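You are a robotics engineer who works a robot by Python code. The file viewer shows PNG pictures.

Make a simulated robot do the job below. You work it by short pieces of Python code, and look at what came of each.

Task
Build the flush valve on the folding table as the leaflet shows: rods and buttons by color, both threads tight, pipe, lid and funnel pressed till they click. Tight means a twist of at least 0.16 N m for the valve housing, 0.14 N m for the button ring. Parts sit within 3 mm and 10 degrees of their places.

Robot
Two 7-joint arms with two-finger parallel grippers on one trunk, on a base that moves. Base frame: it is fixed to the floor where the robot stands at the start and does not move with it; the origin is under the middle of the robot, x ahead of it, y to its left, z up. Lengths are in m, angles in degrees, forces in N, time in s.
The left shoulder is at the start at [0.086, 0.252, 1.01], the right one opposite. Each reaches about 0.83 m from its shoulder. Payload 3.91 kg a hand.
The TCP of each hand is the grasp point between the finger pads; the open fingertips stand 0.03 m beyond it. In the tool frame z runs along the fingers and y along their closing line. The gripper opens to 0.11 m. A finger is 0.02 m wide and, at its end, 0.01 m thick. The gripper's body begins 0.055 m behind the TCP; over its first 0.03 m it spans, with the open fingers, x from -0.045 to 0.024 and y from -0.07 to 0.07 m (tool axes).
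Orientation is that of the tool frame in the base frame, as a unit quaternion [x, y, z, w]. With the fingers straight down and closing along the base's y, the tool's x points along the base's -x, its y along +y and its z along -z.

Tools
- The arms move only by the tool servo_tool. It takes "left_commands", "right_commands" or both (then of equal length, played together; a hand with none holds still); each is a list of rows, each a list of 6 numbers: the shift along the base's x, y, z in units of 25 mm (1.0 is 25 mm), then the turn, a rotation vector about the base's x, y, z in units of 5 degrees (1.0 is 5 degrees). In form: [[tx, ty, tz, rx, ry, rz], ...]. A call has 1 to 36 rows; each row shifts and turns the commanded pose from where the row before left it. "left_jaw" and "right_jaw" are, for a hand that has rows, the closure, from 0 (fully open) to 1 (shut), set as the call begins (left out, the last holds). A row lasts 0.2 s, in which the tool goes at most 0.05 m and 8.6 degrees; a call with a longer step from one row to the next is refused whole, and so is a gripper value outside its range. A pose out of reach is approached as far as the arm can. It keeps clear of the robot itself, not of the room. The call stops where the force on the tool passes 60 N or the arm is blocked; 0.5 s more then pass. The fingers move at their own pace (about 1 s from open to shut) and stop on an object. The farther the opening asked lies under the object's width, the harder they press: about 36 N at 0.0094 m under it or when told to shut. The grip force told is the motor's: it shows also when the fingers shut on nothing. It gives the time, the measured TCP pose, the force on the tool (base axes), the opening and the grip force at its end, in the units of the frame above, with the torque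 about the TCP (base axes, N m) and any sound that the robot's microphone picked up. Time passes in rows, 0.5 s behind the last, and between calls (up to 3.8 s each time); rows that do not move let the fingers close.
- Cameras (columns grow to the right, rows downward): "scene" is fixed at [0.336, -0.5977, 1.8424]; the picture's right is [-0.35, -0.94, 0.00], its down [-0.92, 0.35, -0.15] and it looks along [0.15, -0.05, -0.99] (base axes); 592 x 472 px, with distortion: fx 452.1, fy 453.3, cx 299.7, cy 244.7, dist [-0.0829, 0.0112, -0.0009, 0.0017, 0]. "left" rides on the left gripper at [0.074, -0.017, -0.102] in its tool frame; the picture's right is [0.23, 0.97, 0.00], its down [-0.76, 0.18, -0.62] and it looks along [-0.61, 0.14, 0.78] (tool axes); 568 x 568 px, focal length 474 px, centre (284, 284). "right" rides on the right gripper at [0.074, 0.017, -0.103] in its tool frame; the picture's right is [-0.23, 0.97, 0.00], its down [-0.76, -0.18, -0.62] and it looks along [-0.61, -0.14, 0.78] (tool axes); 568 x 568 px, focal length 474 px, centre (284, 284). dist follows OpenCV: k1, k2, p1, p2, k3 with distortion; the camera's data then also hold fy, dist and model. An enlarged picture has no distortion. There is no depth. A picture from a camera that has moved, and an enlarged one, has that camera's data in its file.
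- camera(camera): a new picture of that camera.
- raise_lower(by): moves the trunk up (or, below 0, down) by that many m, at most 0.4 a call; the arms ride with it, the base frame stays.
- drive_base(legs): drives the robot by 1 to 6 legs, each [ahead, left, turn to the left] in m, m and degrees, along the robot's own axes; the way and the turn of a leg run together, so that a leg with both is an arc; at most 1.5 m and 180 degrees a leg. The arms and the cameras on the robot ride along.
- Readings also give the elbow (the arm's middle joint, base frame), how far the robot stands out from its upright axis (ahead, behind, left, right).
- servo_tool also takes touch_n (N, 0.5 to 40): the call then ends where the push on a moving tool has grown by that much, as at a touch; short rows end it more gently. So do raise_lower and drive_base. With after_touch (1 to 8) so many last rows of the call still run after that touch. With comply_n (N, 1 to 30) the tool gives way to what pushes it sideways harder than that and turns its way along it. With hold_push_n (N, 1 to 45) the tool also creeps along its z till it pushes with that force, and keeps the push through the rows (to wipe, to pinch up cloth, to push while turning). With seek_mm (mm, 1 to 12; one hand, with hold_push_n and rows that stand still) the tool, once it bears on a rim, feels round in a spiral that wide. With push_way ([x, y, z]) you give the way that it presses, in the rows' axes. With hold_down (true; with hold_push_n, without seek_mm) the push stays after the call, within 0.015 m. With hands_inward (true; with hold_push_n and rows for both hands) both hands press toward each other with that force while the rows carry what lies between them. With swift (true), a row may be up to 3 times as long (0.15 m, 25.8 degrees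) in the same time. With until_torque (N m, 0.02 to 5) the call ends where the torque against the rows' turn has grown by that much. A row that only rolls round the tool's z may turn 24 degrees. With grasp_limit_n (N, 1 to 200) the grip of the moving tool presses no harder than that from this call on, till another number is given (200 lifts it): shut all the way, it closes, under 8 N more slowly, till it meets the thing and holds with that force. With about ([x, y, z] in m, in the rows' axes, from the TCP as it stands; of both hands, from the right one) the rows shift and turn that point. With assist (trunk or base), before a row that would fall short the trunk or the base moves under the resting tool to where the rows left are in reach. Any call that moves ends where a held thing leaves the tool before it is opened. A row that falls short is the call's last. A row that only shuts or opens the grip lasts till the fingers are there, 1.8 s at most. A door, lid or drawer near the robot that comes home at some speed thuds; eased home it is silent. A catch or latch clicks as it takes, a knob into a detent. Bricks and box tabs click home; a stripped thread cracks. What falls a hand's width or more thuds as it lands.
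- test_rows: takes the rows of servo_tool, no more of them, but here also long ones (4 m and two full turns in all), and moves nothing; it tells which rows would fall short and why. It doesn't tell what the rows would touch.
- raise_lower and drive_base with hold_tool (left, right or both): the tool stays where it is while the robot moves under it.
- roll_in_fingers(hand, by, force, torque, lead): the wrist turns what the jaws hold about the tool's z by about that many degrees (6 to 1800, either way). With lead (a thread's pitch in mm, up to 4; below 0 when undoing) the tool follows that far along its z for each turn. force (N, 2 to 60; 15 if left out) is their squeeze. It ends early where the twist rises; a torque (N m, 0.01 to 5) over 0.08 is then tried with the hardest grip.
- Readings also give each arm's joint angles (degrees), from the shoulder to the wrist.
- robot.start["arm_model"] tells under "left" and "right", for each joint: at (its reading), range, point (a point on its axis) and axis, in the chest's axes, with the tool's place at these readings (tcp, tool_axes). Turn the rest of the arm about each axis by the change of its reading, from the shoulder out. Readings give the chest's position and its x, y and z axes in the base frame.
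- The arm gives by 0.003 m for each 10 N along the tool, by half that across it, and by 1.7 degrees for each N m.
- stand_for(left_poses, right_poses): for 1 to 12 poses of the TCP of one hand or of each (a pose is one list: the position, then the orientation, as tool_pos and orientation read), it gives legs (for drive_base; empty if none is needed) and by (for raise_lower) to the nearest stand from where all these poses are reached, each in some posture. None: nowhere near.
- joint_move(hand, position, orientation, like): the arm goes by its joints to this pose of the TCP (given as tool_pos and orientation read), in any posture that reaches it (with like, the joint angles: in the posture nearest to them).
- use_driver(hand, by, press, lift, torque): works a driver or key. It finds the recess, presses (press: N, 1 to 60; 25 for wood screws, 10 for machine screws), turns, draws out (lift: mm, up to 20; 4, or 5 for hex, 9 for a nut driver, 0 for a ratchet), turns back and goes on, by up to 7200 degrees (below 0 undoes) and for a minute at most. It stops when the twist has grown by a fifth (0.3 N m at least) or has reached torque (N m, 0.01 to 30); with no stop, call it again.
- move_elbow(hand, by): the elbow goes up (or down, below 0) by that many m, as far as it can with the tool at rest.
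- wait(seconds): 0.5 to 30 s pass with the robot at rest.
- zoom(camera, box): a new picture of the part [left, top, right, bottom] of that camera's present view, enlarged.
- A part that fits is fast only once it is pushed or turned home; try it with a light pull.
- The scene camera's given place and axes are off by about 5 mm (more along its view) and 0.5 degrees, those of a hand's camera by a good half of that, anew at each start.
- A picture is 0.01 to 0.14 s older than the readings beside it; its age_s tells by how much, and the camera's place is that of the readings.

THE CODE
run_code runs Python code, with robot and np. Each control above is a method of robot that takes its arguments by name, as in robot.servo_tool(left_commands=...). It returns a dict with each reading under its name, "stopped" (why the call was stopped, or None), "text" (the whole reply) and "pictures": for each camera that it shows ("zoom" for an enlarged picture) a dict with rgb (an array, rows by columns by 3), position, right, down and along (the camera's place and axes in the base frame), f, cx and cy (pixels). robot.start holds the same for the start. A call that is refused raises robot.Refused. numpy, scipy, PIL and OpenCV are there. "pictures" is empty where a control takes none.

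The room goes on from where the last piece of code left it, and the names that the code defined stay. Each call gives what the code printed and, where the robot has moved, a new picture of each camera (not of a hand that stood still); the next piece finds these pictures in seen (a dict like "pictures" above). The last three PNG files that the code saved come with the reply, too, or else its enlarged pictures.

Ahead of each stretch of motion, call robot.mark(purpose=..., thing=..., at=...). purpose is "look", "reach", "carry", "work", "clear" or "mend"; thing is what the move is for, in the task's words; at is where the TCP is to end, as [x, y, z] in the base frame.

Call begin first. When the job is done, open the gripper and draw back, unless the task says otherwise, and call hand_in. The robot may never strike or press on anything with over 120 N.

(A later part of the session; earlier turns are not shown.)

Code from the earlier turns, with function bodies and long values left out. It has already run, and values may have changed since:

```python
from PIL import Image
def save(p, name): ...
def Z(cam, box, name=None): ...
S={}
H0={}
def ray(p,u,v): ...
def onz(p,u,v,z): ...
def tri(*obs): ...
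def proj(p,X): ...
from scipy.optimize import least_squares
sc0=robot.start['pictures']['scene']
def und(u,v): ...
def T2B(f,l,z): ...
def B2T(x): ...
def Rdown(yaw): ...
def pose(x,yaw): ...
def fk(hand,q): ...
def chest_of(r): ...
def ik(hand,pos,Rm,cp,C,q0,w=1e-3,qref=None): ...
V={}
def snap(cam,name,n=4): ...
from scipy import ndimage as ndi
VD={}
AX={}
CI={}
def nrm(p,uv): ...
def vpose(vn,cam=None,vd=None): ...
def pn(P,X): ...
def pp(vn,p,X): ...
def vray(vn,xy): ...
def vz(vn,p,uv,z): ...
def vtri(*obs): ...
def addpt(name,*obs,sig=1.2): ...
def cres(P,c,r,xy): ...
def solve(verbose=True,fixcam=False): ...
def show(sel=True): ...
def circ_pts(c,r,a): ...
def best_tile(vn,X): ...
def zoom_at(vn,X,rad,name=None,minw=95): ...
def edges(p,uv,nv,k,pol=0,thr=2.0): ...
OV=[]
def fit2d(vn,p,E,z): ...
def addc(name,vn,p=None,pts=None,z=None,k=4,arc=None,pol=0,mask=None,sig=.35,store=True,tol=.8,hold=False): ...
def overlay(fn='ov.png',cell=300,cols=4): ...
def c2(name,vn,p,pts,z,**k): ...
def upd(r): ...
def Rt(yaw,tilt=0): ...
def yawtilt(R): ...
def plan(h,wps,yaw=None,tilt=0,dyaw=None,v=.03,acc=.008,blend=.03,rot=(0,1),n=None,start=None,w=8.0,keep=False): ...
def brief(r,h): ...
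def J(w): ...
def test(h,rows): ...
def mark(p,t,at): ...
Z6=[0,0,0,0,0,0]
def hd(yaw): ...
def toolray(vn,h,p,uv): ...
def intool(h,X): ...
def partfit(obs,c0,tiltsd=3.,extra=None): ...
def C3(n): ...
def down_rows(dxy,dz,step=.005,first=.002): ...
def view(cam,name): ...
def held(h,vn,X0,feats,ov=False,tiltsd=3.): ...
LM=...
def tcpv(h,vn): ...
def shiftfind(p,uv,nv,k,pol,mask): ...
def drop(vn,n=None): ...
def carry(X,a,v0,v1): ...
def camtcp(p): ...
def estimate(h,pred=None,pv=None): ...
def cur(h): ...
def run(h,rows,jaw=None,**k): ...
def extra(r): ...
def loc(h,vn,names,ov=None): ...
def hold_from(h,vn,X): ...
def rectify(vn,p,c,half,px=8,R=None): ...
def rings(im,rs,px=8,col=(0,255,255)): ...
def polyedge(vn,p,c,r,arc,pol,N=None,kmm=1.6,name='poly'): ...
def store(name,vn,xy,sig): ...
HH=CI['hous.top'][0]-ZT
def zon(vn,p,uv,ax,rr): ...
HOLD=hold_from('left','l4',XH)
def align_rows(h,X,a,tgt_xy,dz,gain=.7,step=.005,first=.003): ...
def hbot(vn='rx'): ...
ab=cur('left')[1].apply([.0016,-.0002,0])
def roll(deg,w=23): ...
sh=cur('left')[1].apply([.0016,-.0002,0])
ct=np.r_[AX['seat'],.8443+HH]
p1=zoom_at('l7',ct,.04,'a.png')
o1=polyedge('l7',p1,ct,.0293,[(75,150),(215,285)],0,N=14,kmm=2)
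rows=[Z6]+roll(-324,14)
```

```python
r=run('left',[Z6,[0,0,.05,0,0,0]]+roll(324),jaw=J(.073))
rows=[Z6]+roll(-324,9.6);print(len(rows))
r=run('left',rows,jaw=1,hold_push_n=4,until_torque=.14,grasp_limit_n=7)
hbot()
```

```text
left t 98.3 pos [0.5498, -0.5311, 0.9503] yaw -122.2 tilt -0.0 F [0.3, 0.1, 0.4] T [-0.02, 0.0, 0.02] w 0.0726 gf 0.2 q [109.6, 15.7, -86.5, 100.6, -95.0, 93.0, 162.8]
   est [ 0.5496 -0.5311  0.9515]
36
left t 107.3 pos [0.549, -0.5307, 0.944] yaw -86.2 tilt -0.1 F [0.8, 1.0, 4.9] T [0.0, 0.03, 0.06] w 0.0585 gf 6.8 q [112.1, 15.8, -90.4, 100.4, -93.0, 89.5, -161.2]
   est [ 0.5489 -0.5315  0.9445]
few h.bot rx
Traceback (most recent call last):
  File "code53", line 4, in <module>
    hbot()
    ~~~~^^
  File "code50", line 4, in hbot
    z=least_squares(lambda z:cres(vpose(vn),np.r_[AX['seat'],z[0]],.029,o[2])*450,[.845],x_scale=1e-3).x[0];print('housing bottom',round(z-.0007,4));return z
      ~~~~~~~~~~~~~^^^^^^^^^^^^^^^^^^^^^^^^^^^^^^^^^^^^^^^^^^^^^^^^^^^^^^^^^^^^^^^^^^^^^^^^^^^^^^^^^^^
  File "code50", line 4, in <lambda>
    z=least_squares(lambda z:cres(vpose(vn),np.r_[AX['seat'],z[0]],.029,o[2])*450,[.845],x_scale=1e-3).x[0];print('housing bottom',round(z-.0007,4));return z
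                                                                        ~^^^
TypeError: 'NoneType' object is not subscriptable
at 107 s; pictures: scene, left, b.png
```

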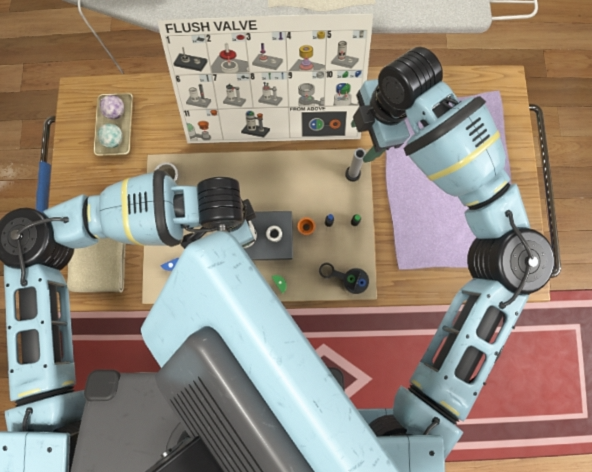

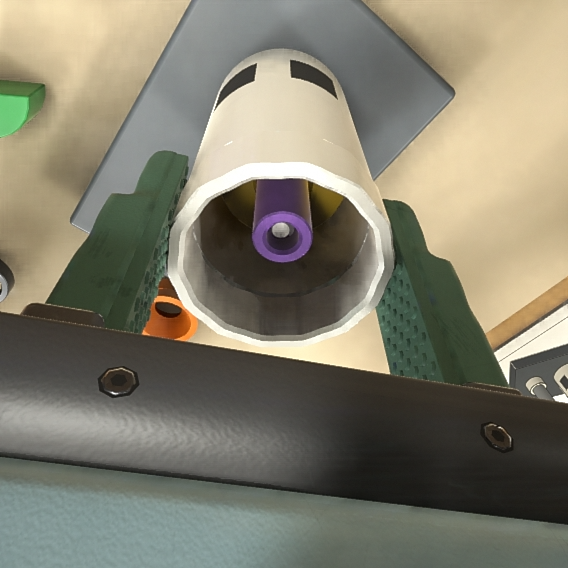

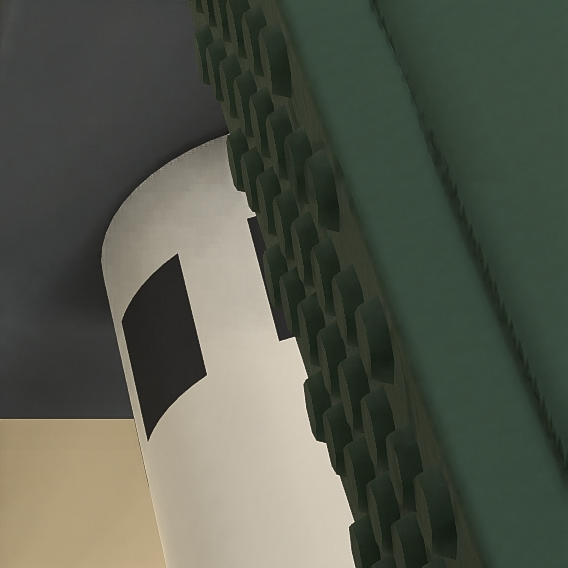

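```python
def hbot(z0,vn='rx'):
    view('right',vn);VD[vn]=VD['r14']+np.r_[np.array(V['r14']['full']['position'])-V[vn]['full']['position'],0,0,0];p=zoom_at(vn,np.r_[AX['seat'],.85],.04,'b.png')
    o=addc('h.bot',vn,p,cr=(np.r_[AX['seat'],z0+.0007],.029),arc=[(5,85)],store=False,mm=2,pol=-1);OV.clear()
    z=least_squares(lambda z:cres(vpose(vn),np.r_[AX['seat'],z[0]],.029,o[2])*450,[.845],x_scale=1e-3).x[0];print('housing bottom',round(z-.0007,4));return z
def basecheck(fn=None):
    view('scene','sx');V['sx']['full']=sc0;p=zoom_at('sx',C3('sock.out'),.03,fn);o=addc('sock.out','sx',p,pol=-1,arc=[(80,280)],store=False,mm=6);OV.clear();print('socket shift mm',(o[0]-C3('sock.out'))*1e3)
hbot(.839);basecheck()
r=run('left',[Z6,[0,0,.12,0,0,0]]+roll(200),jaw=J(.073))
rows=[Z6]+roll(-170,5.1);print(len(rows))
r=run('left',rows,jaw=1,hold_push_n=5,until_torque=.12,grasp_limit_n=7)
hbot(.8385);basecheck()
```

```text
housing bottom 0.8389
socket shift mm [-0.0228 -0.1126  0.    ]
left t 110.4 pos [0.5488, -0.5315, 0.9467] yaw 114.2 tilt -0.2 F [-0.1, -0.6, -0.8] T [-0.02, 0.0, 0.01] w 0.0732 gf 0.1 q [108.1, 15.9, -85.4, 100.5, -95.8, 93.5, 38.7]
   est [ 0.5486 -0.5316  0.9474]
36
left t 117.4 pos [0.5487, -0.5304, 0.9452] yaw 2.3 tilt -0.2 F [-0.7, 0.8, 0.0] T [0.03, 0.04, -0.06] w 0.0584 gf 6.3 q [110.0, 15.8, -87.9, 100.4, -94.4, 91.6, -73.1]
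   >> stopped in row 25 (left hand): the torque grew by the amount asked; the commanded pose is now the measured one
   est [ 0.5484 -0.5306  0.9454]
housing bottom 0.8383
socket shift mm [-0.0794 -0.122   0.    ]
at 117 s; pictures: scene, left, b.png
```

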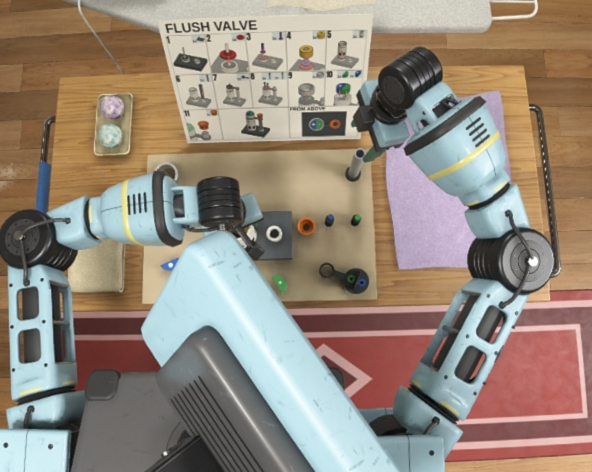

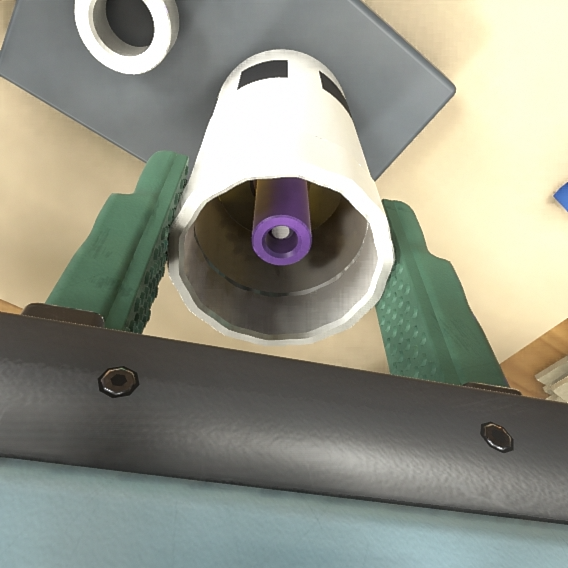

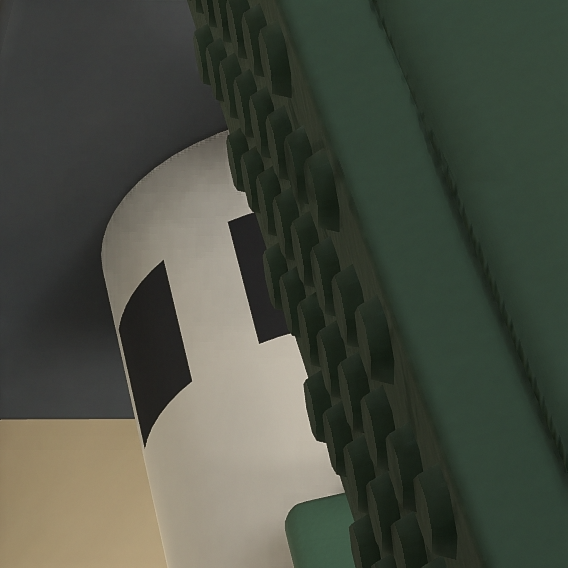

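```python
rows=[[0,0,0,0,0,-.06]]*10+[Z6]*3
r=run('left',rows,hold_push_n=5,until_torque=.32,grasp_limit_n=10)
```

```text
left t 120.9 pos [0.5487, -0.5304, 0.9452] yaw -0.2 tilt -0.0 F [0.0, 1.3, 4.7] T [0.05, 0.03, 0.2] w 0.0584 gf 10.7 q [110.0, 15.8, -87.9, 100.3, -94.4, 91.6, -75.6]
   >> left_mean force: [-0.06, 0.5, 5.19]
   >> right_mean force: [0.04, -0.02, 0.03]
   est [ 0.5481 -0.5308  0.9448]
at 121 s; pictures: scene
```

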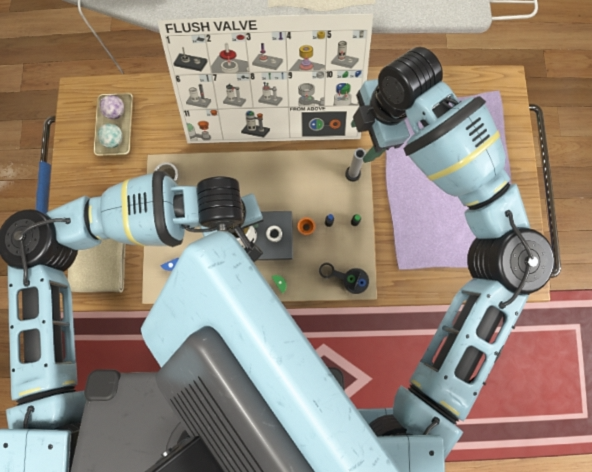

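```python
view('right','rx');pA=zoom_at('rx',np.r_[AX['seat'],.85],.04)
rows=[[0,0,0,0,0,-.08]]*10+[Z6]*2
r=run('left',rows,hold_push_n=5,until_torque=.12,grasp_limit_n=10)
view('right','rx');pB=zoom_at('rx',np.r_[AX['seat'],.85],.04);basecheck()
def winangle(p,vn,z=.8605):
    a=np.radians(np.arange(-70,-5,.1));X=circ_pts(np.r_[AX['seat'],z],.029,a);uv=pp(vn,p,X)-.5;I=ndi.map_coordinates(p['rgb'].astype(float).mean(2),[uv[:,1],uv[:,0]],order=1);d=I<90
    return np.degrees(a[1:][d[1:]!=d[:-1]]).round(1)
print(winangle(pA,'rx'),winangle(pB,'rx'));Image.fromarray(np.hstack([pA['rgb'],pB['rgb']])).save('a.png')
```

```text
left t 123.5 pos [0.5487, -0.5304, 0.9452] yaw -4.1 tilt -0.0 F [-0.1, 0.7, 4.4] T [0.01, 0.07, 0.23] w 0.0584 gf 10.6 q [110.1, 15.8, -88.0, 100.3, -94.4, 91.5, -79.4]
   >> left_mean force: [-0.26, 0.72, 4.87]
   >> right_mean force: [0.3, -0.21, 0.4]
   est [ 0.5485 -0.5304  0.9452]
socket shift mm [-0.0722 -0.1264  0.    ]
[-52.6 -17.9 -11.7] [-56.2 -20.9  -9.9]
at 124 s; pictures: scene, left, a.png
```

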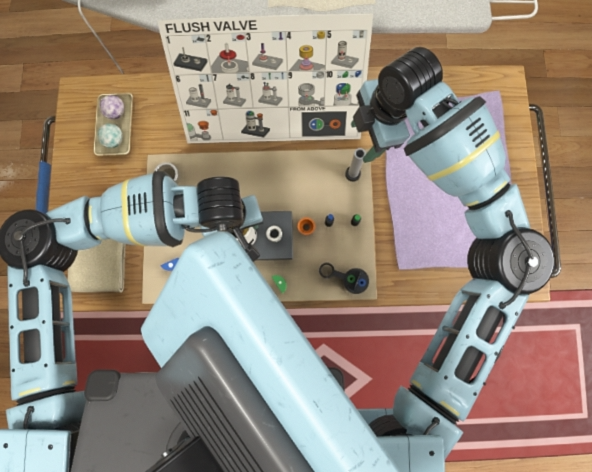

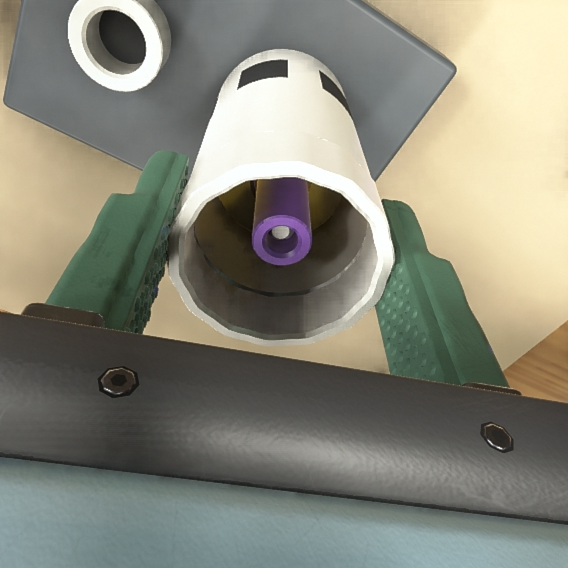

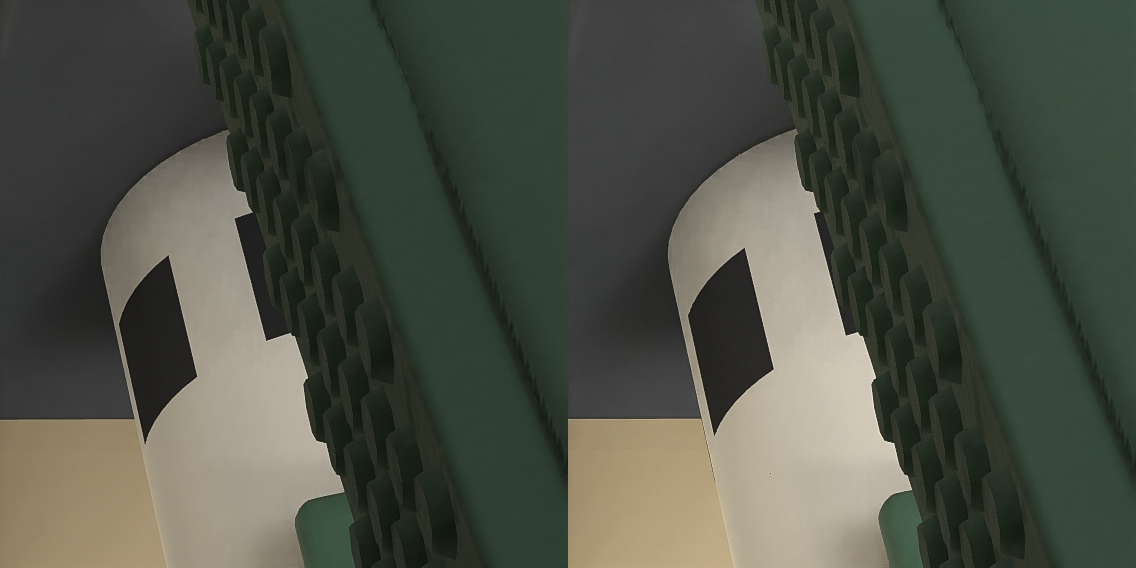

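```python
rows=[[0,0,0,0,0,-.1]]*8+[Z6]
r=run('left',rows,hold_push_n=5,until_torque=.12,grasp_limit_n=10)
view('right','rx');pB=zoom_at('rx',np.r_[AX['seat'],.85],.04,'b.png');basecheck();print(winangle(pB,'rx'))
```

```text
left t 125.5 pos [0.5487, -0.5304, 0.9451] yaw -8.3 tilt 0.1 F [-0.4, 0.3, 5.9] T [0.06, 0.0, 0.3] w 0.0584 gf 10.5 q [110.1, 15.8, -88.1, 100.4, -94.5, 91.4, -83.5]
   est [ 0.5488 -0.5308  0.9452]
socket shift mm [-0.086  -0.1335  0.    ]
[-60.5 -25.2 -11.7]
at 126 s; pictures: scene, left, b.png
```

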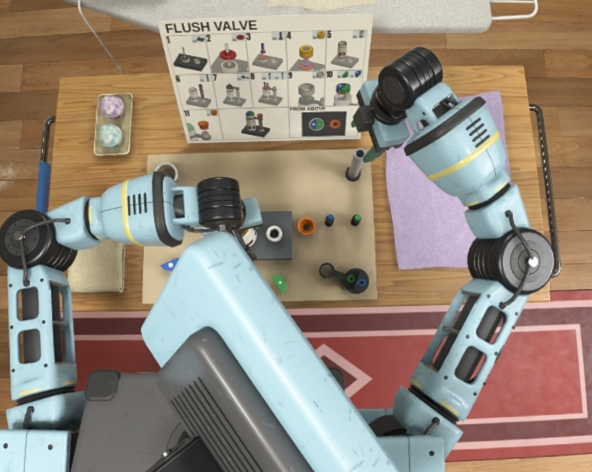

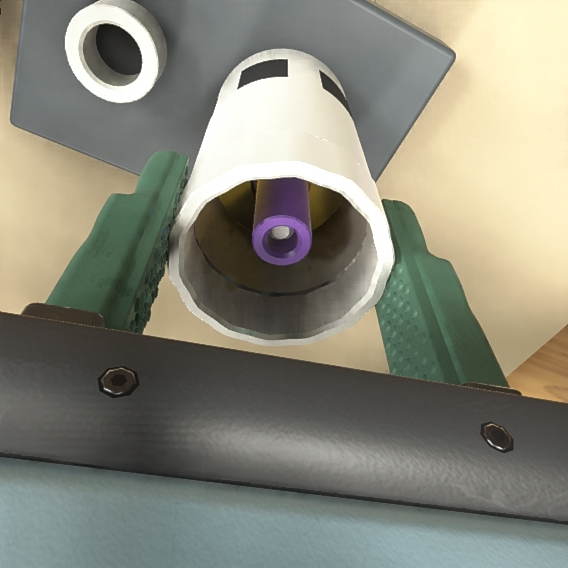

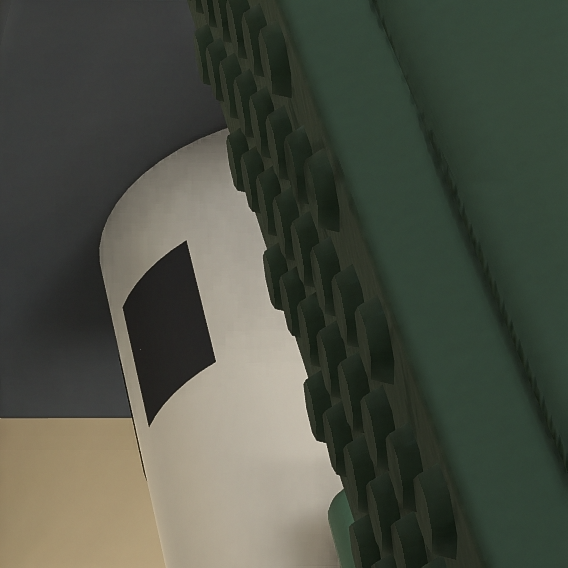

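```python
for z in(1.0,1.05,1.1):
    A=vz('s0',sc0,und(158,20),z);B=vz('s0',sc0,und(374,12),z);print(z,B2T(A),B2T(B),np.linalg.norm(A-B))
A=vz('s0',sc0,und(186,144),.812);B=vz('s0',sc0,und(361,140),.812);print(B2T(A),B2T(B),np.linalg.norm(A-B))
mark('clear','valve housing',cur('left')[0]+[0,0,.04])
r=run('left',[Z6,[0,0,.3,0,0,0],[0,0,.5,0,0,0],[0,0,.5,0,0,0],[0,0,.35,0,0,0]],jaw=J(.085),grasp_limit_n=200)
g=np.r_[AX['ring'],1.09];p0=cur('left')[0]
rows=plan('left',[p0+[0,0,.04],g],dyaw=209,tilt=15,blend=[.03],rot=(0,1),w=8.5);print(len(rows));t=robot.test_rows(left_commands=rows)['text'];print(t)
if t.startswith('every'):
    mark('reach','button ring',g);r=run('left',rows)
```

```text
1.0 [ 1.134  -0.1604  1.    ] [ 1.131  -0.6154  1.    ] 0.45505932383709446
1.05 [ 1.097  -0.1774  1.05  ] [ 1.0942 -0.6054  1.05  ] 0.427964789463087
1.1 [ 1.0599 -0.1944  1.1   ] [ 1.0573 -0.5953  1.1   ] 0.40087025508907975
[ 0.9289 -0.177   0.812 ] [ 0.9221 -0.5986  0.812 ] 0.4216564479269752
left t 127.2 pos [0.5489, -0.5309, 0.9851] yaw -8.8 tilt 0.1 F [0.3, -0.8, -0.5] T [0.01, -0.02, 0.01] w 0.0853 gf 0.1 q [113.5, 15.7, -85.1, 100.6, -90.6, 94.6, -83.7]
   est [ 0.5488 -0.5307  0.986 ]
27
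every row is in reach
left t 133.0 pos [0.7515, -0.413, 1.087] yaw -160.0 tilt 14.9 F [0.1, 0.9, -0.4] T [-0.01, 0.02, 0.01] w 0.0853 gf 0.0 q [129.2, 26.0, -95.6, 59.9, -64.7, 100.6, 76.6]
   est [ 0.7515 -0.4121  1.0884]
at 133 s; pictures: scene, left
```

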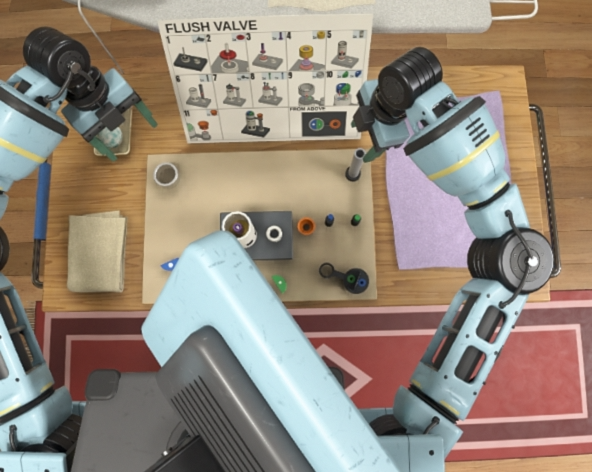

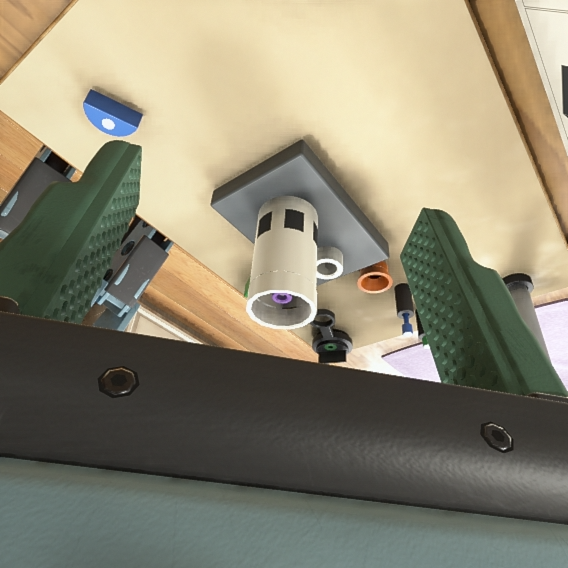

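```python
view('left','l8')
LM['sock.out']=(.022,dict(pol=-1,arc=[(90,270)]))
for n,kw in(('bd.dot',{}),('fun.out',{}),('sock.out',dict(arc=[(90,215)]))):
    rad,k0=LM[n];addc(n,'l8',zoom_at('l8',C3(n),rad),**{**k0,**kw})
view('scene','s2');V['s2']['full']=sc0;ct=np.r_[AX['seat'],.8478+.1]
o=polyedge('l8',zoom_at('l8',ct,.04),ct,.0293,[(100,280)],-1,N=14,kmm=2);AX['hs']=AX['seat'].copy();CI['hs.top']=np.array([.9478,.0293]);store('hs.top','l8',o[2],.5/2800)
o=polyedge('s2',zoom_at('s2',ct,.04),ct,.0293,[(75,250)],-1,N=14,kmm=2);store('hs.top','s2',o[2],.5/2800)
overlay('a.png',cols=5,cell=240);solve(['hs','sock','seat','fun','pipe']);print(VD['l8'])
plid=zoom_at('l8',[.38,-.72,.83],.05,'b.png');pfun=zoom_at('l8',[.512,-.70,.835],.05,'c.png')
```

```text
poly l8 N 14 c [ 0.5487 -0.5314] D 58.50 amp 0.29 vertex at -3.3 117 120
poly s2 N 14 c [ 0.5489 -0.5313] D 58.80 amp 0.30 vertex at -3.4 114 117
rms 0.274 n 2286 it 2
scene [-5.2   4.9   1.98] [ 0.009 -0.32   0.927] +- [1.08 1.08 1.61] [0.059 0.058 0.07 ]
left [0.53 1.92 1.79] [ 0.035  0.114 -0.09 ] +- [0.51 0.87 1.05] [0.057 0.058 0.063]
right [ 0.13 -0.48 -2.2 ] [ 0.198 -0.122 -0.252] +- [0.36 0.92 0.92] [0.042 0.054 0.059]
  high yel.out l1 0.8
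  A seat [ 0.549  -0.5312] [0.33 0.32] {'in': (0.8528, 37.73), 'out': (0.8514, 49.98)}
  A sock [ 0.5248 -0.5968] [0.32 0.31] {'out': (0.8551, 33.98)}
  A fun [ 0.5173 -0.671 ] [0.32 0.33] {'out': (0.8345, 40.03)}
  A pipe [ 0.5966 -0.8202] [0.38 0.38] {'top': (0.9519, 24.0)}
  A hs [ 0.5492 -0.5313] [0.38 0.34] {'top': (0.9473, 58.59)}
[-0.0001  0.0001 -0.0003  0.0007 -0.0003  0.001 ]
at 133 s; pictures: a.png, b.png, c.png
```

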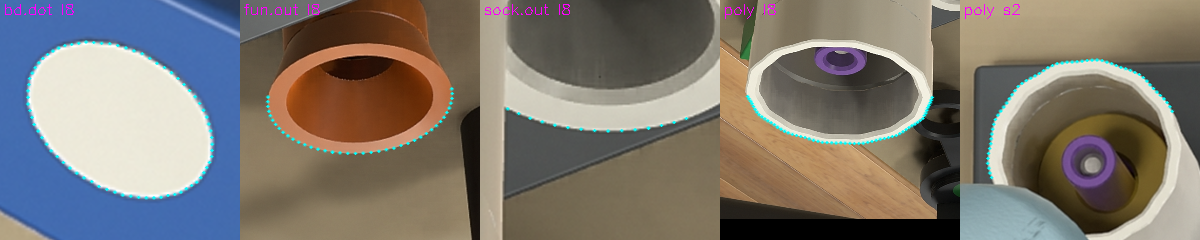

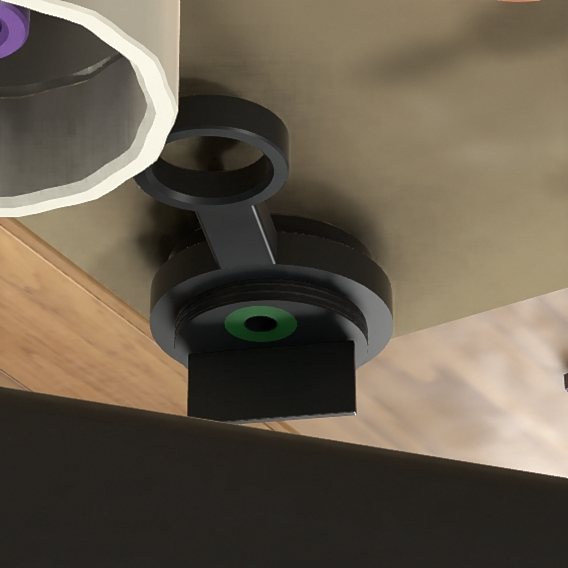

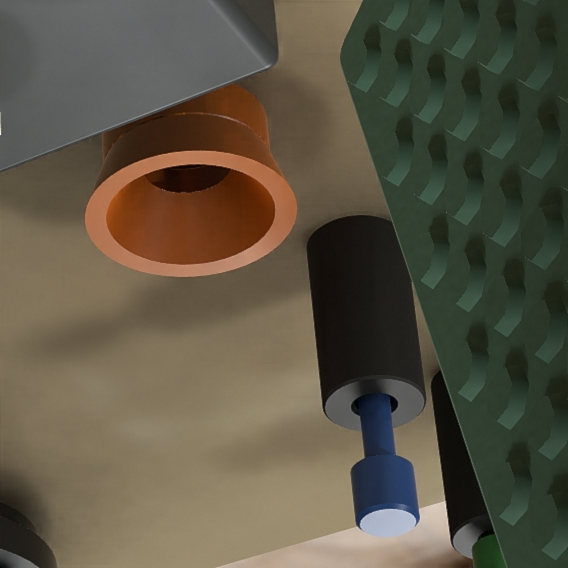

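```python
estimate('right',camtcp(V['r14']['full'])+VD['r14'][:3],.15)
g=np.r_[AX['pipe'],.952];p0=cur('right')[0]
mark('reach','pipe',g)
rows=plan('right',[g],yaw=72,tilt=0,v=.02,acc=.006,rot=(0,.6));print(len(rows))
r=run('right',rows,jaw=J(.046))
view('right','r17');p1=zoom_at('r17',C3('pipe.top'),.017,'a.png');p2=zoom_at('r17',np.r_[AX['pipe'],.83],.025,'b.png')
addc('pipe.top','r17',p1,arc=[(85,275)],sig=.7);overlay();solve(['pipe']);print(hold_from('right','r17',C3('pipe.top')))
```

```text
9
right t 135.0 pos [0.5974, -0.8202, 0.951] yaw 72.3 tilt 0.3 F [-0.6, 0.8, 0.8] T [0.01, 0.0, -0.03] w 0.0464 gf 0.1 q [110.8, 36.8, -85.7, 78.9, 86.6, -91.0, -50.6]
   est [ 0.5968 -0.8201  0.9513]
rms 0.273 n 2316 it 2
scene [-5.14  4.92  1.75] [ 0.012 -0.32   0.937] +- [1.08 1.07 1.55] [0.059 0.058 0.067]
left [0.58 2.   1.69] [ 0.035  0.109 -0.082] +- [0.5  0.86 1.03] [0.057 0.057 0.061]
right [ 0.1  -0.35 -2.3 ] [ 0.196 -0.126 -0.243] +- [0.35 0.89 0.91] [0.042 0.053 0.057]
  high yel.out l1 0.8
  A pipe [ 0.5966 -0.8203] [0.34 0.35] {'top': (0.952, 24.0)}
[ 0.0006 -0.0002 -0.0008]
at 135 s; pictures: scene, right, a.png, b.png, ov.png
```

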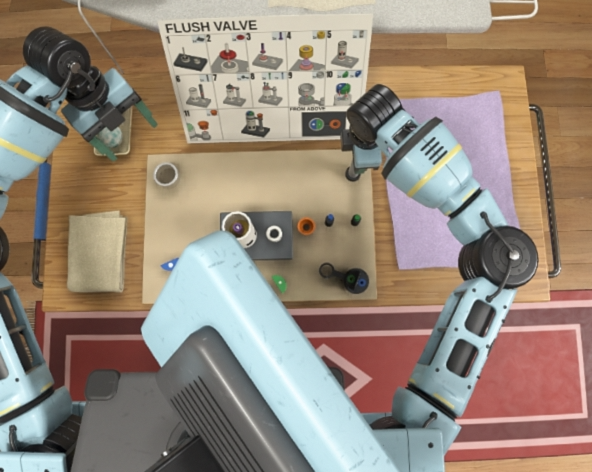

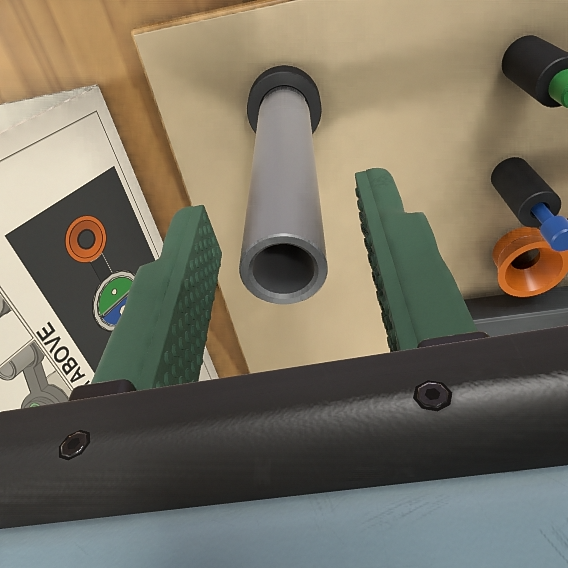

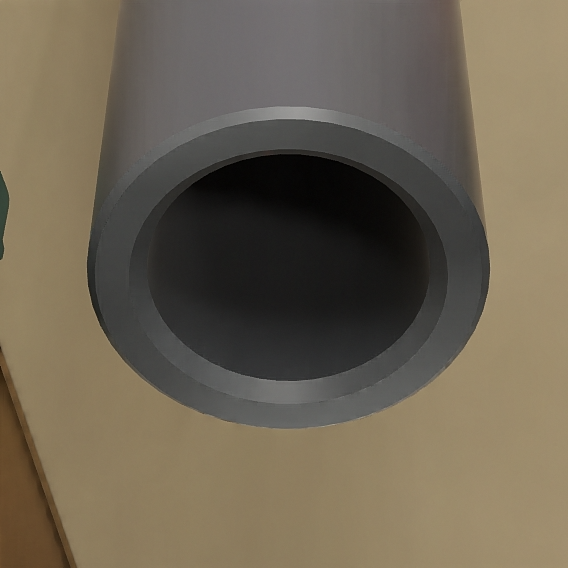

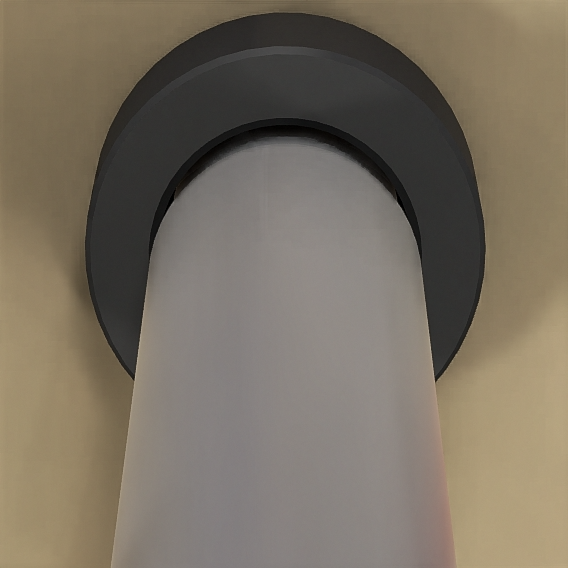

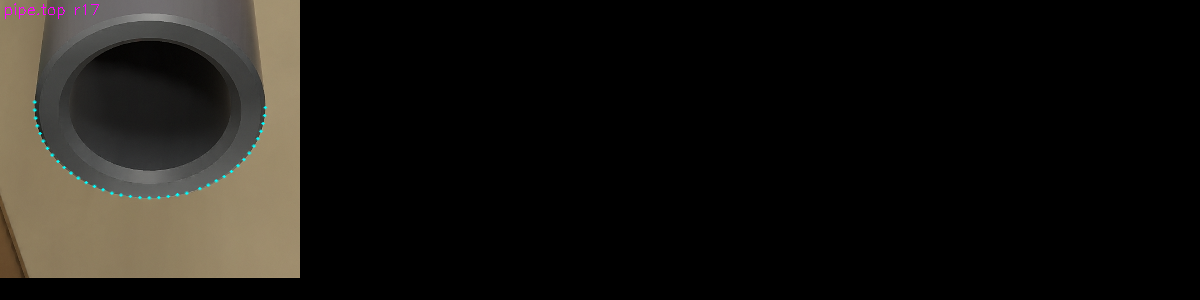

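```python
r=run('right',[Z6],jaw=1)
p0=cur('right')[0];dxy=AX['sock']-AX['pipe'];tgt=p0+np.r_[dxy,.053]
mark('carry','pipe into the socket',tgt-[0,0,.028])
rows=plan('right',[p0+[0,0,.075],tgt+[0,0,.022],tgt],keep=True,blend=[.035,.03],v=.025,acc=.005);print(len(rows));test('right',rows)
r=run('right',rows)
view('right','r18');view('left','l8b');VD['l8b']=VD['l8']+np.r_[np.array(V['l8']['full']['position'])-V['l8b']['full']['position'],0,0,0]
Xb=np.r_[AX['sock'],.866]
p1=zoom_at('r18',Xb+[0,0,.139],.017);p2=zoom_at('r18',Xb,.025,'a.png');p3=zoom_at('l8b',Xb+[0,0,.01],.03,'b.png')
```

```text
right t 135.8 pos [0.5973, -0.8204, 0.951] yaw 72.2 tilt -0.0 F [-0.3, -0.8, 0.6] T [0.0, -0.03, 0.02] w 0.0223 gf 36.0 q [110.9, 36.8, -85.8, 79.0, 86.4, -91.2, -50.5]
   >> left_mean force: [0.24, -0.04, -0.08]
   >> right_mean force: [-0.08, -0.09, 0.28]
   est [ 0.5969 -0.82    0.9515]
22
test: every row is in reach
right t 140.6 pos [0.5241, -0.5975, 1.0034] yaw 72.2 tilt -0.0 F [0.0, -0.1, 0.5] T [0.0, -0.01, 0.0] w 0.0223 gf 35.8 q [115.1, 23.6, -83.5, 105.8, 92.0, -96.3, -10.2]
   est [ 0.5249 -0.5971  1.0043]
at 141 s; pictures: scene, right, a.png, b.png
```

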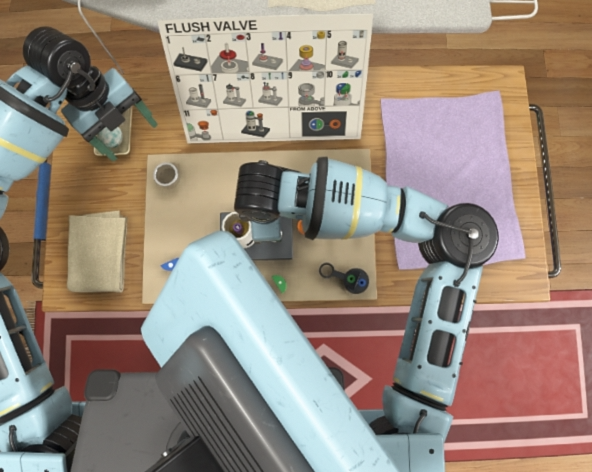

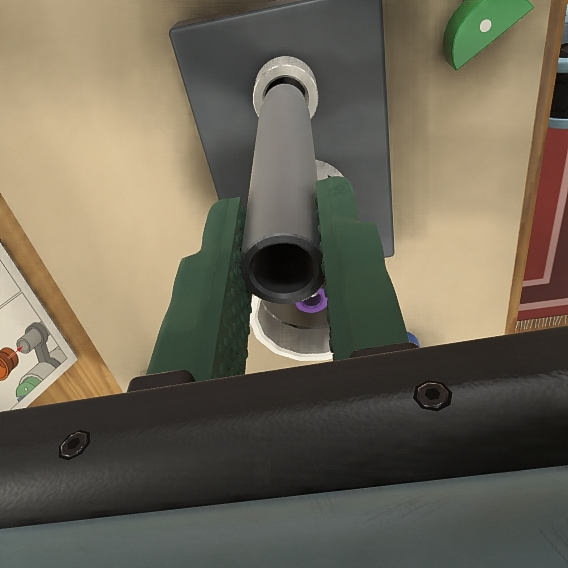

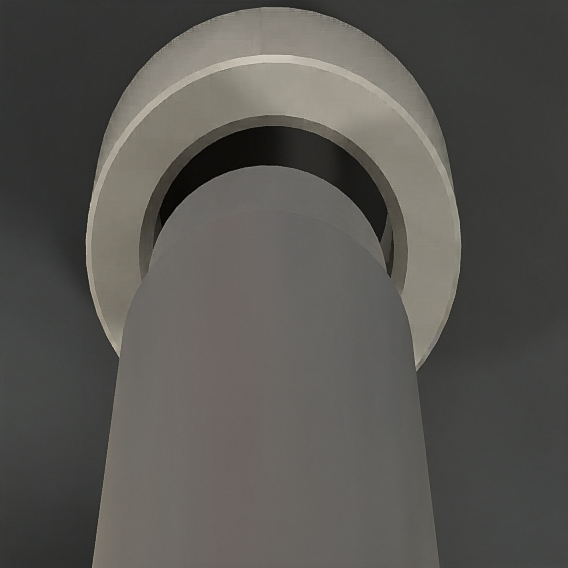

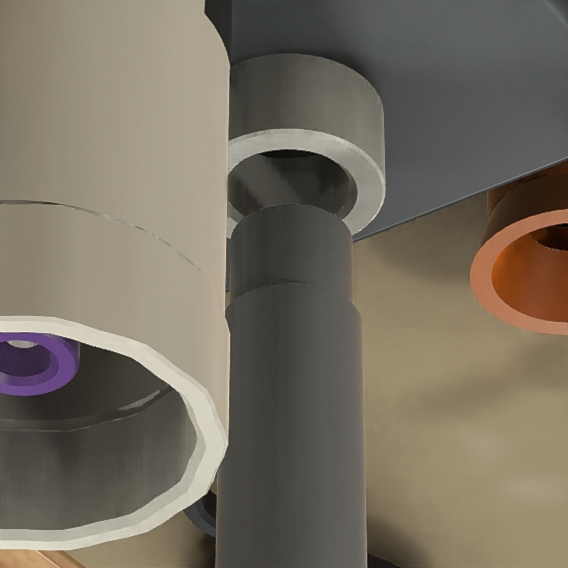

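```python
addc('sock.out','r18',p2,[(86,245),(461,245),(273,55)],pol=-1,arc=[(-115,115)],k=2);addc('gd.dot','r18',zoom_at('r18',C3('gd.dot'),.012),pol=(-1,0,-1))
addc('sock.out','l8b',p3,pol=-1,arc=[(-40,130)],mm=.8);addc('bd.dot','l8b',zoom_at('l8b',C3('bd.dot'),.012),pol=-1)
solve(False)
oa=addc('p.b','r18',p2,[(272,165),(160,222),(383,250)],z=.867,arc=[(-70,70)],store=False,k=3);print(oa[:2])
ob=addc('p.b','l8b',p3,[(290,204),(235,228),(350,234)],z=.867,arc=[(-70,70)],store=False,k=3);print(ob[:2])
oc=addc('p.t','r18',p1,cr=(Xb+[0,0,.139],.012),arc=[(140,220)],store=False);print(oc[:2])
def freecirc(obs,c0,r0):
    s=least_squares(lambda x:np.concatenate([cres(vpose(v),x[:3],x[3],xy)*2e3 for v,xy in obs]),np.r_[c0,r0],x_scale=1e-3);print('circle',s.x[:3],'D',round(s.x[3]*2e3,2),'rms px',np.sqrt(np.mean(s.fun**2)).round(2));return s.x[:3],s.x[3]
cb,rb_=freecirc([('r18',oa[2]),('l8b',ob[2])],Xb,.0105)
X,a=partfit([('r18',oa[2],.001,rb_),('l8b',ob[2],.001,rb_),('r18',oc[2],.139,.012)],Xb);print((AX['sock']-X[:2])*1e3)
overlay(cols=7,cell=180)
```

```text
rms 0.272 n 2424 it 2
scene [-5.25  4.85  1.71] [ 0.013 -0.321  0.942] +- [1.07 1.06 1.5 ] [0.059 0.058 0.066]
left [0.68 1.98 1.52] [ 0.031  0.106 -0.083] +- [0.49 0.81 0.97] [0.056 0.056 0.06 ]
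right [ 0.24 -0.22 -2.36] [ 0.197 -0.123 -0.246] +- [0.32 0.83 0.87] [0.041 0.053 0.055]
  high yel.out l1 0.8
(array([ 0.525 , -0.5975,  0.867 ]), np.float64(0.010498544110817173))
(array([ 0.5256, -0.597 ,  0.867 ]), np.float64(0.010477710934777174))
(array([ 0.5247, -0.5977,  1.005 ]), np.float64(0.012175252662360862))
circle [ 0.5251 -0.5974  0.8665] D 21.02 rms px 0.17
part [ 0.5251 -0.5974  0.8655] lean deg [-0.05  0.09] rms 0.15 sd [0.04 0.04 0.07] [0.03 0.03]
[-0.234   0.5993]
at 141 s; pictures: ov.png
```

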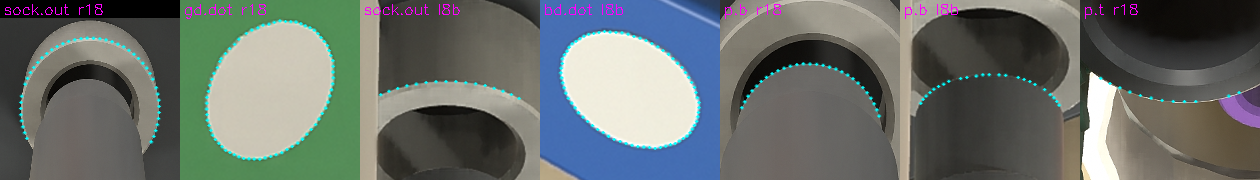

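```python
estimate('right',camtcp(V['r18']['full'])+VD['r18'][:3],.1);HOLD=hold_from('right','r18',X);print(HOLD)
rows=down_rows(AX['sock']-X[:2],.008,step=.003)+[[0,0,-.1,0,0,0]]*10
r=run('right',rows,touch_n=7)
print((cur('right')[0]+cur('right')[1].apply(HOLD)))
```

```text
[-0.0001 -0.0008  0.1392]
right t 143.8 pos [0.5248, -0.5964, 0.9773] yaw 72.0 tilt -0.1 F [-0.1, 0.4, -3.3] T [-0.02, 0.0, 0.0] w 0.0223 gf 36.2 q [112.3, 23.6, -85.1, 106.1, 88.8, -94.5, -10.1]
   >> heard: snap
   >> stopped in row 13 (right hand): the force on the tool changed by as much as was asked; the commanded pose now lies on the row's line, as far along as the tool got
   est [ 0.5252 -0.5964  0.9772]
[ 0.5257 -0.5968  0.838 ]
at 144 s; pictures: scene, right
```

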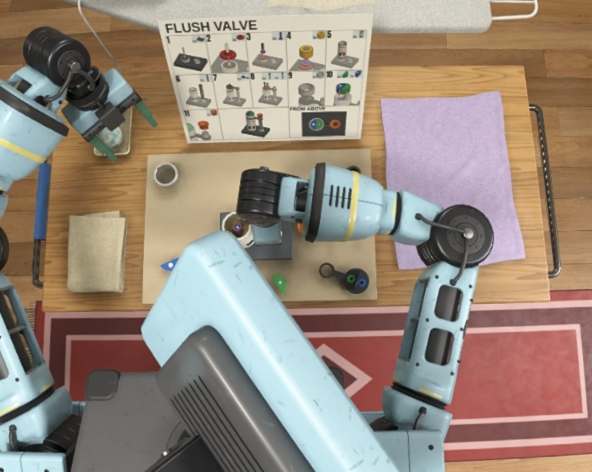

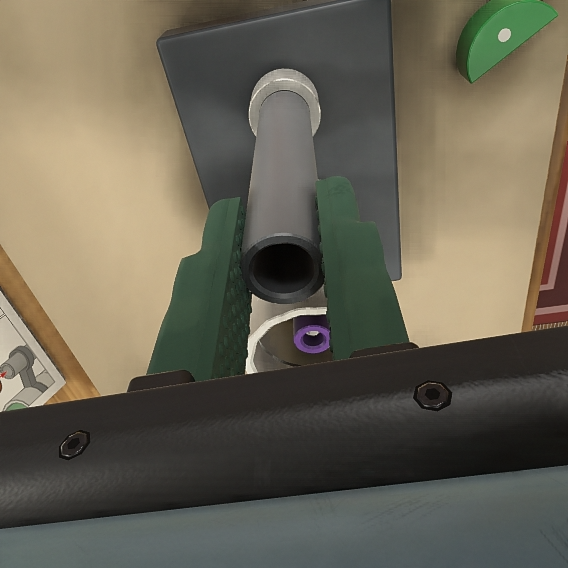

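```python
addc('lg.out','s0',S['R4'],[(377,288),(427,288),(402,263),(402,313)],z=.84,pol=(0,-1,0),k=2);addc('lg.out','l8',plid,[(225,324),(297,324),(261,306),(261,342)],z=.84,pol=(0,-1,0),k=2)
addc('lg.in','s0',S['R4'],[(391,288),(413,288),(402,277),(402,299)],z=.84,pol=(0,1,0),k=2);addc('lg.in','l8',plid,[(245,323),(277,323),(261,315),(261,331)],z=.84,pol=(0,1,0),k=2)
addc('lid.fl','s0',S['R4'],[(351,302),(520,302),(435,217)],z=.83,pol=1,arc=[(70,200)],k=2);addc('lid.fl','l8',plid,[(150,318),(392,318),(378,350),(170,355)],z=.83,pol=1,arc=[(85,125),(230,275)],k=2)
addc('lr.out','s0',S['R4'],[(191,232),(241,182),(241,283)],z=.83,pol=1,k=2);addc('lr.out','r0',H0['G'],[(65,255),(15,308),(50,295)],z=.83,pol=1,k=3,arc=[(90,270)])
addpt('finA',('s0',S['R4'],(463,240)),('l8',plid,(356,413)));addpt('finB',('s0',S['R4'],(425,353)),('l8',plid,(188,421)))
overlay(cols=8,cell=160);solve(['lg','lid','lr','finA','finB'])
o=addc('lb.out','s0',S['R4'],[(448,313),(498,313),(473,288),(473,338)],z=CI['lg.out'][0],pol=(0,0,-1),k=2,store=False);OV.clear();print(o[:2],(o[0][:2]+AX['lg'])/2,np.linalg.norm(o[0][:2]-AX['lg']))
lc=(o[0][:2]+AX['lg'])/2;d=AX['lr']-lc;print(np.linalg.norm(d),np.degrees(np.arctan2(d[1],d[0])));d=AX['sock']-AX['seat'];print(np.linalg.norm(d),np.degrees(np.arctan2(d[1],d[0])))
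print('flange bottom',zon('l8',plid,(330,240),lc,.029),'plug bottom',zon('l8',plid,(300,214),lc,.024))
```

```text
rms 0.584 n 2623 it 8
scene [-5.25  4.88  1.85] [ 0.013 -0.321  0.942] +- [1.07 1.06 1.49] [0.059 0.057 0.066]
left [0.65 1.89 1.64] [ 0.034  0.11  -0.086] +- [0.48 0.81 0.96] [0.056 0.055 0.06 ]
right [ 0.24 -0.33 -2.23] [ 0.198 -0.123 -0.246] +- [0.32 0.83 0.86] [0.041 0.053 0.055]
  high yel.out l1 0.8
  high lg.in l8 5.43
  P finA [ 0.3767 -0.7427  0.8544] [0.5 0.5 1.3]
  P finB [ 0.3466 -0.7166  0.8529] [0.5 0.5 1.3]
  A lg [ 0.37 -0.72] [0.38 0.39] {'out': (0.8358, 16.95), 'in': (0.8382, 7.85)}
  A lid [ 0.3617 -0.7294] [0.41 0.42] {'fl': (0.8294, 57.94)}
  A lr [ 0.4079 -0.6769] [0.35 0.37] {'out': (0.8291, 35.19)}
(array([ 0.3535, -0.7389,  0.8358]), np.float64(0.00847474263876024)) [ 0.3617 -0.7294] 0.0250655815588728
0.06995864813481087 48.68128771464178
0.06995177813655427 -110.27967337597352
flange bottom 0.8208077025730136 plug bottom 0.812182432821865
at 144 s; pictures: ov.png
```

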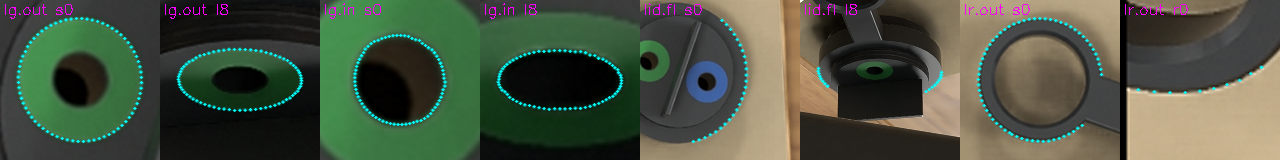

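```python
drop('l8','lg.in');drop('s0','lg.in')
mark('clear','pipe',cur('right')[0]+[0,0,.01])
r=run('right',[Z6,[0,0,.15,0,0,0],[0,0,.25,0,0,0]],jaw=J(.044))
g=np.r_[lc,.869];p0=cur('right')[0]
rows=plan('right',[np.r_[p0[:2],1.04],np.r_[g[:2],.95],g],yaw=138.7,tilt=0,blend=[.025,.04],rot=(.1,.8));print(len(rows));t=robot.test_rows(right_commands=rows)['text'];print(t)
assert t.startswith('every')
mark('reach','lid',g);r=run('right',rows)
view('right','r19');p1=zoom_at('r19',np.r_[lc,.836],.036,'a.png');p2=zoom_at('r19',C3('lr.out'),.025,'b.png')
```

```text
right t 145.4 pos [0.5241, -0.5961, 0.9877] yaw 72.0 tilt -0.1 F [-0.4, -1.1, -0.1] T [0.0, -0.01, -0.03] w 0.0445 gf 0.1 q [113.2, 23.6, -84.2, 106.0, 89.9, -95.4, -10.1]
   est [ 0.5247 -0.5964  0.9874]
19
every row is in reach
right t 149.5 pos [0.3617, -0.7287, 0.8684] yaw 138.7 tilt 0.1 F [-1.4, 0.0, 0.8] T [-0.02, 0.02, -0.02] w 0.0445 gf 0.1 q [96.2, 61.1, -90.3, 135.9, 71.7, -84.8, -83.3]
   est [ 0.3616 -0.7294  0.8689]
at 150 s; pictures: scene, right, a.png, b.png
```

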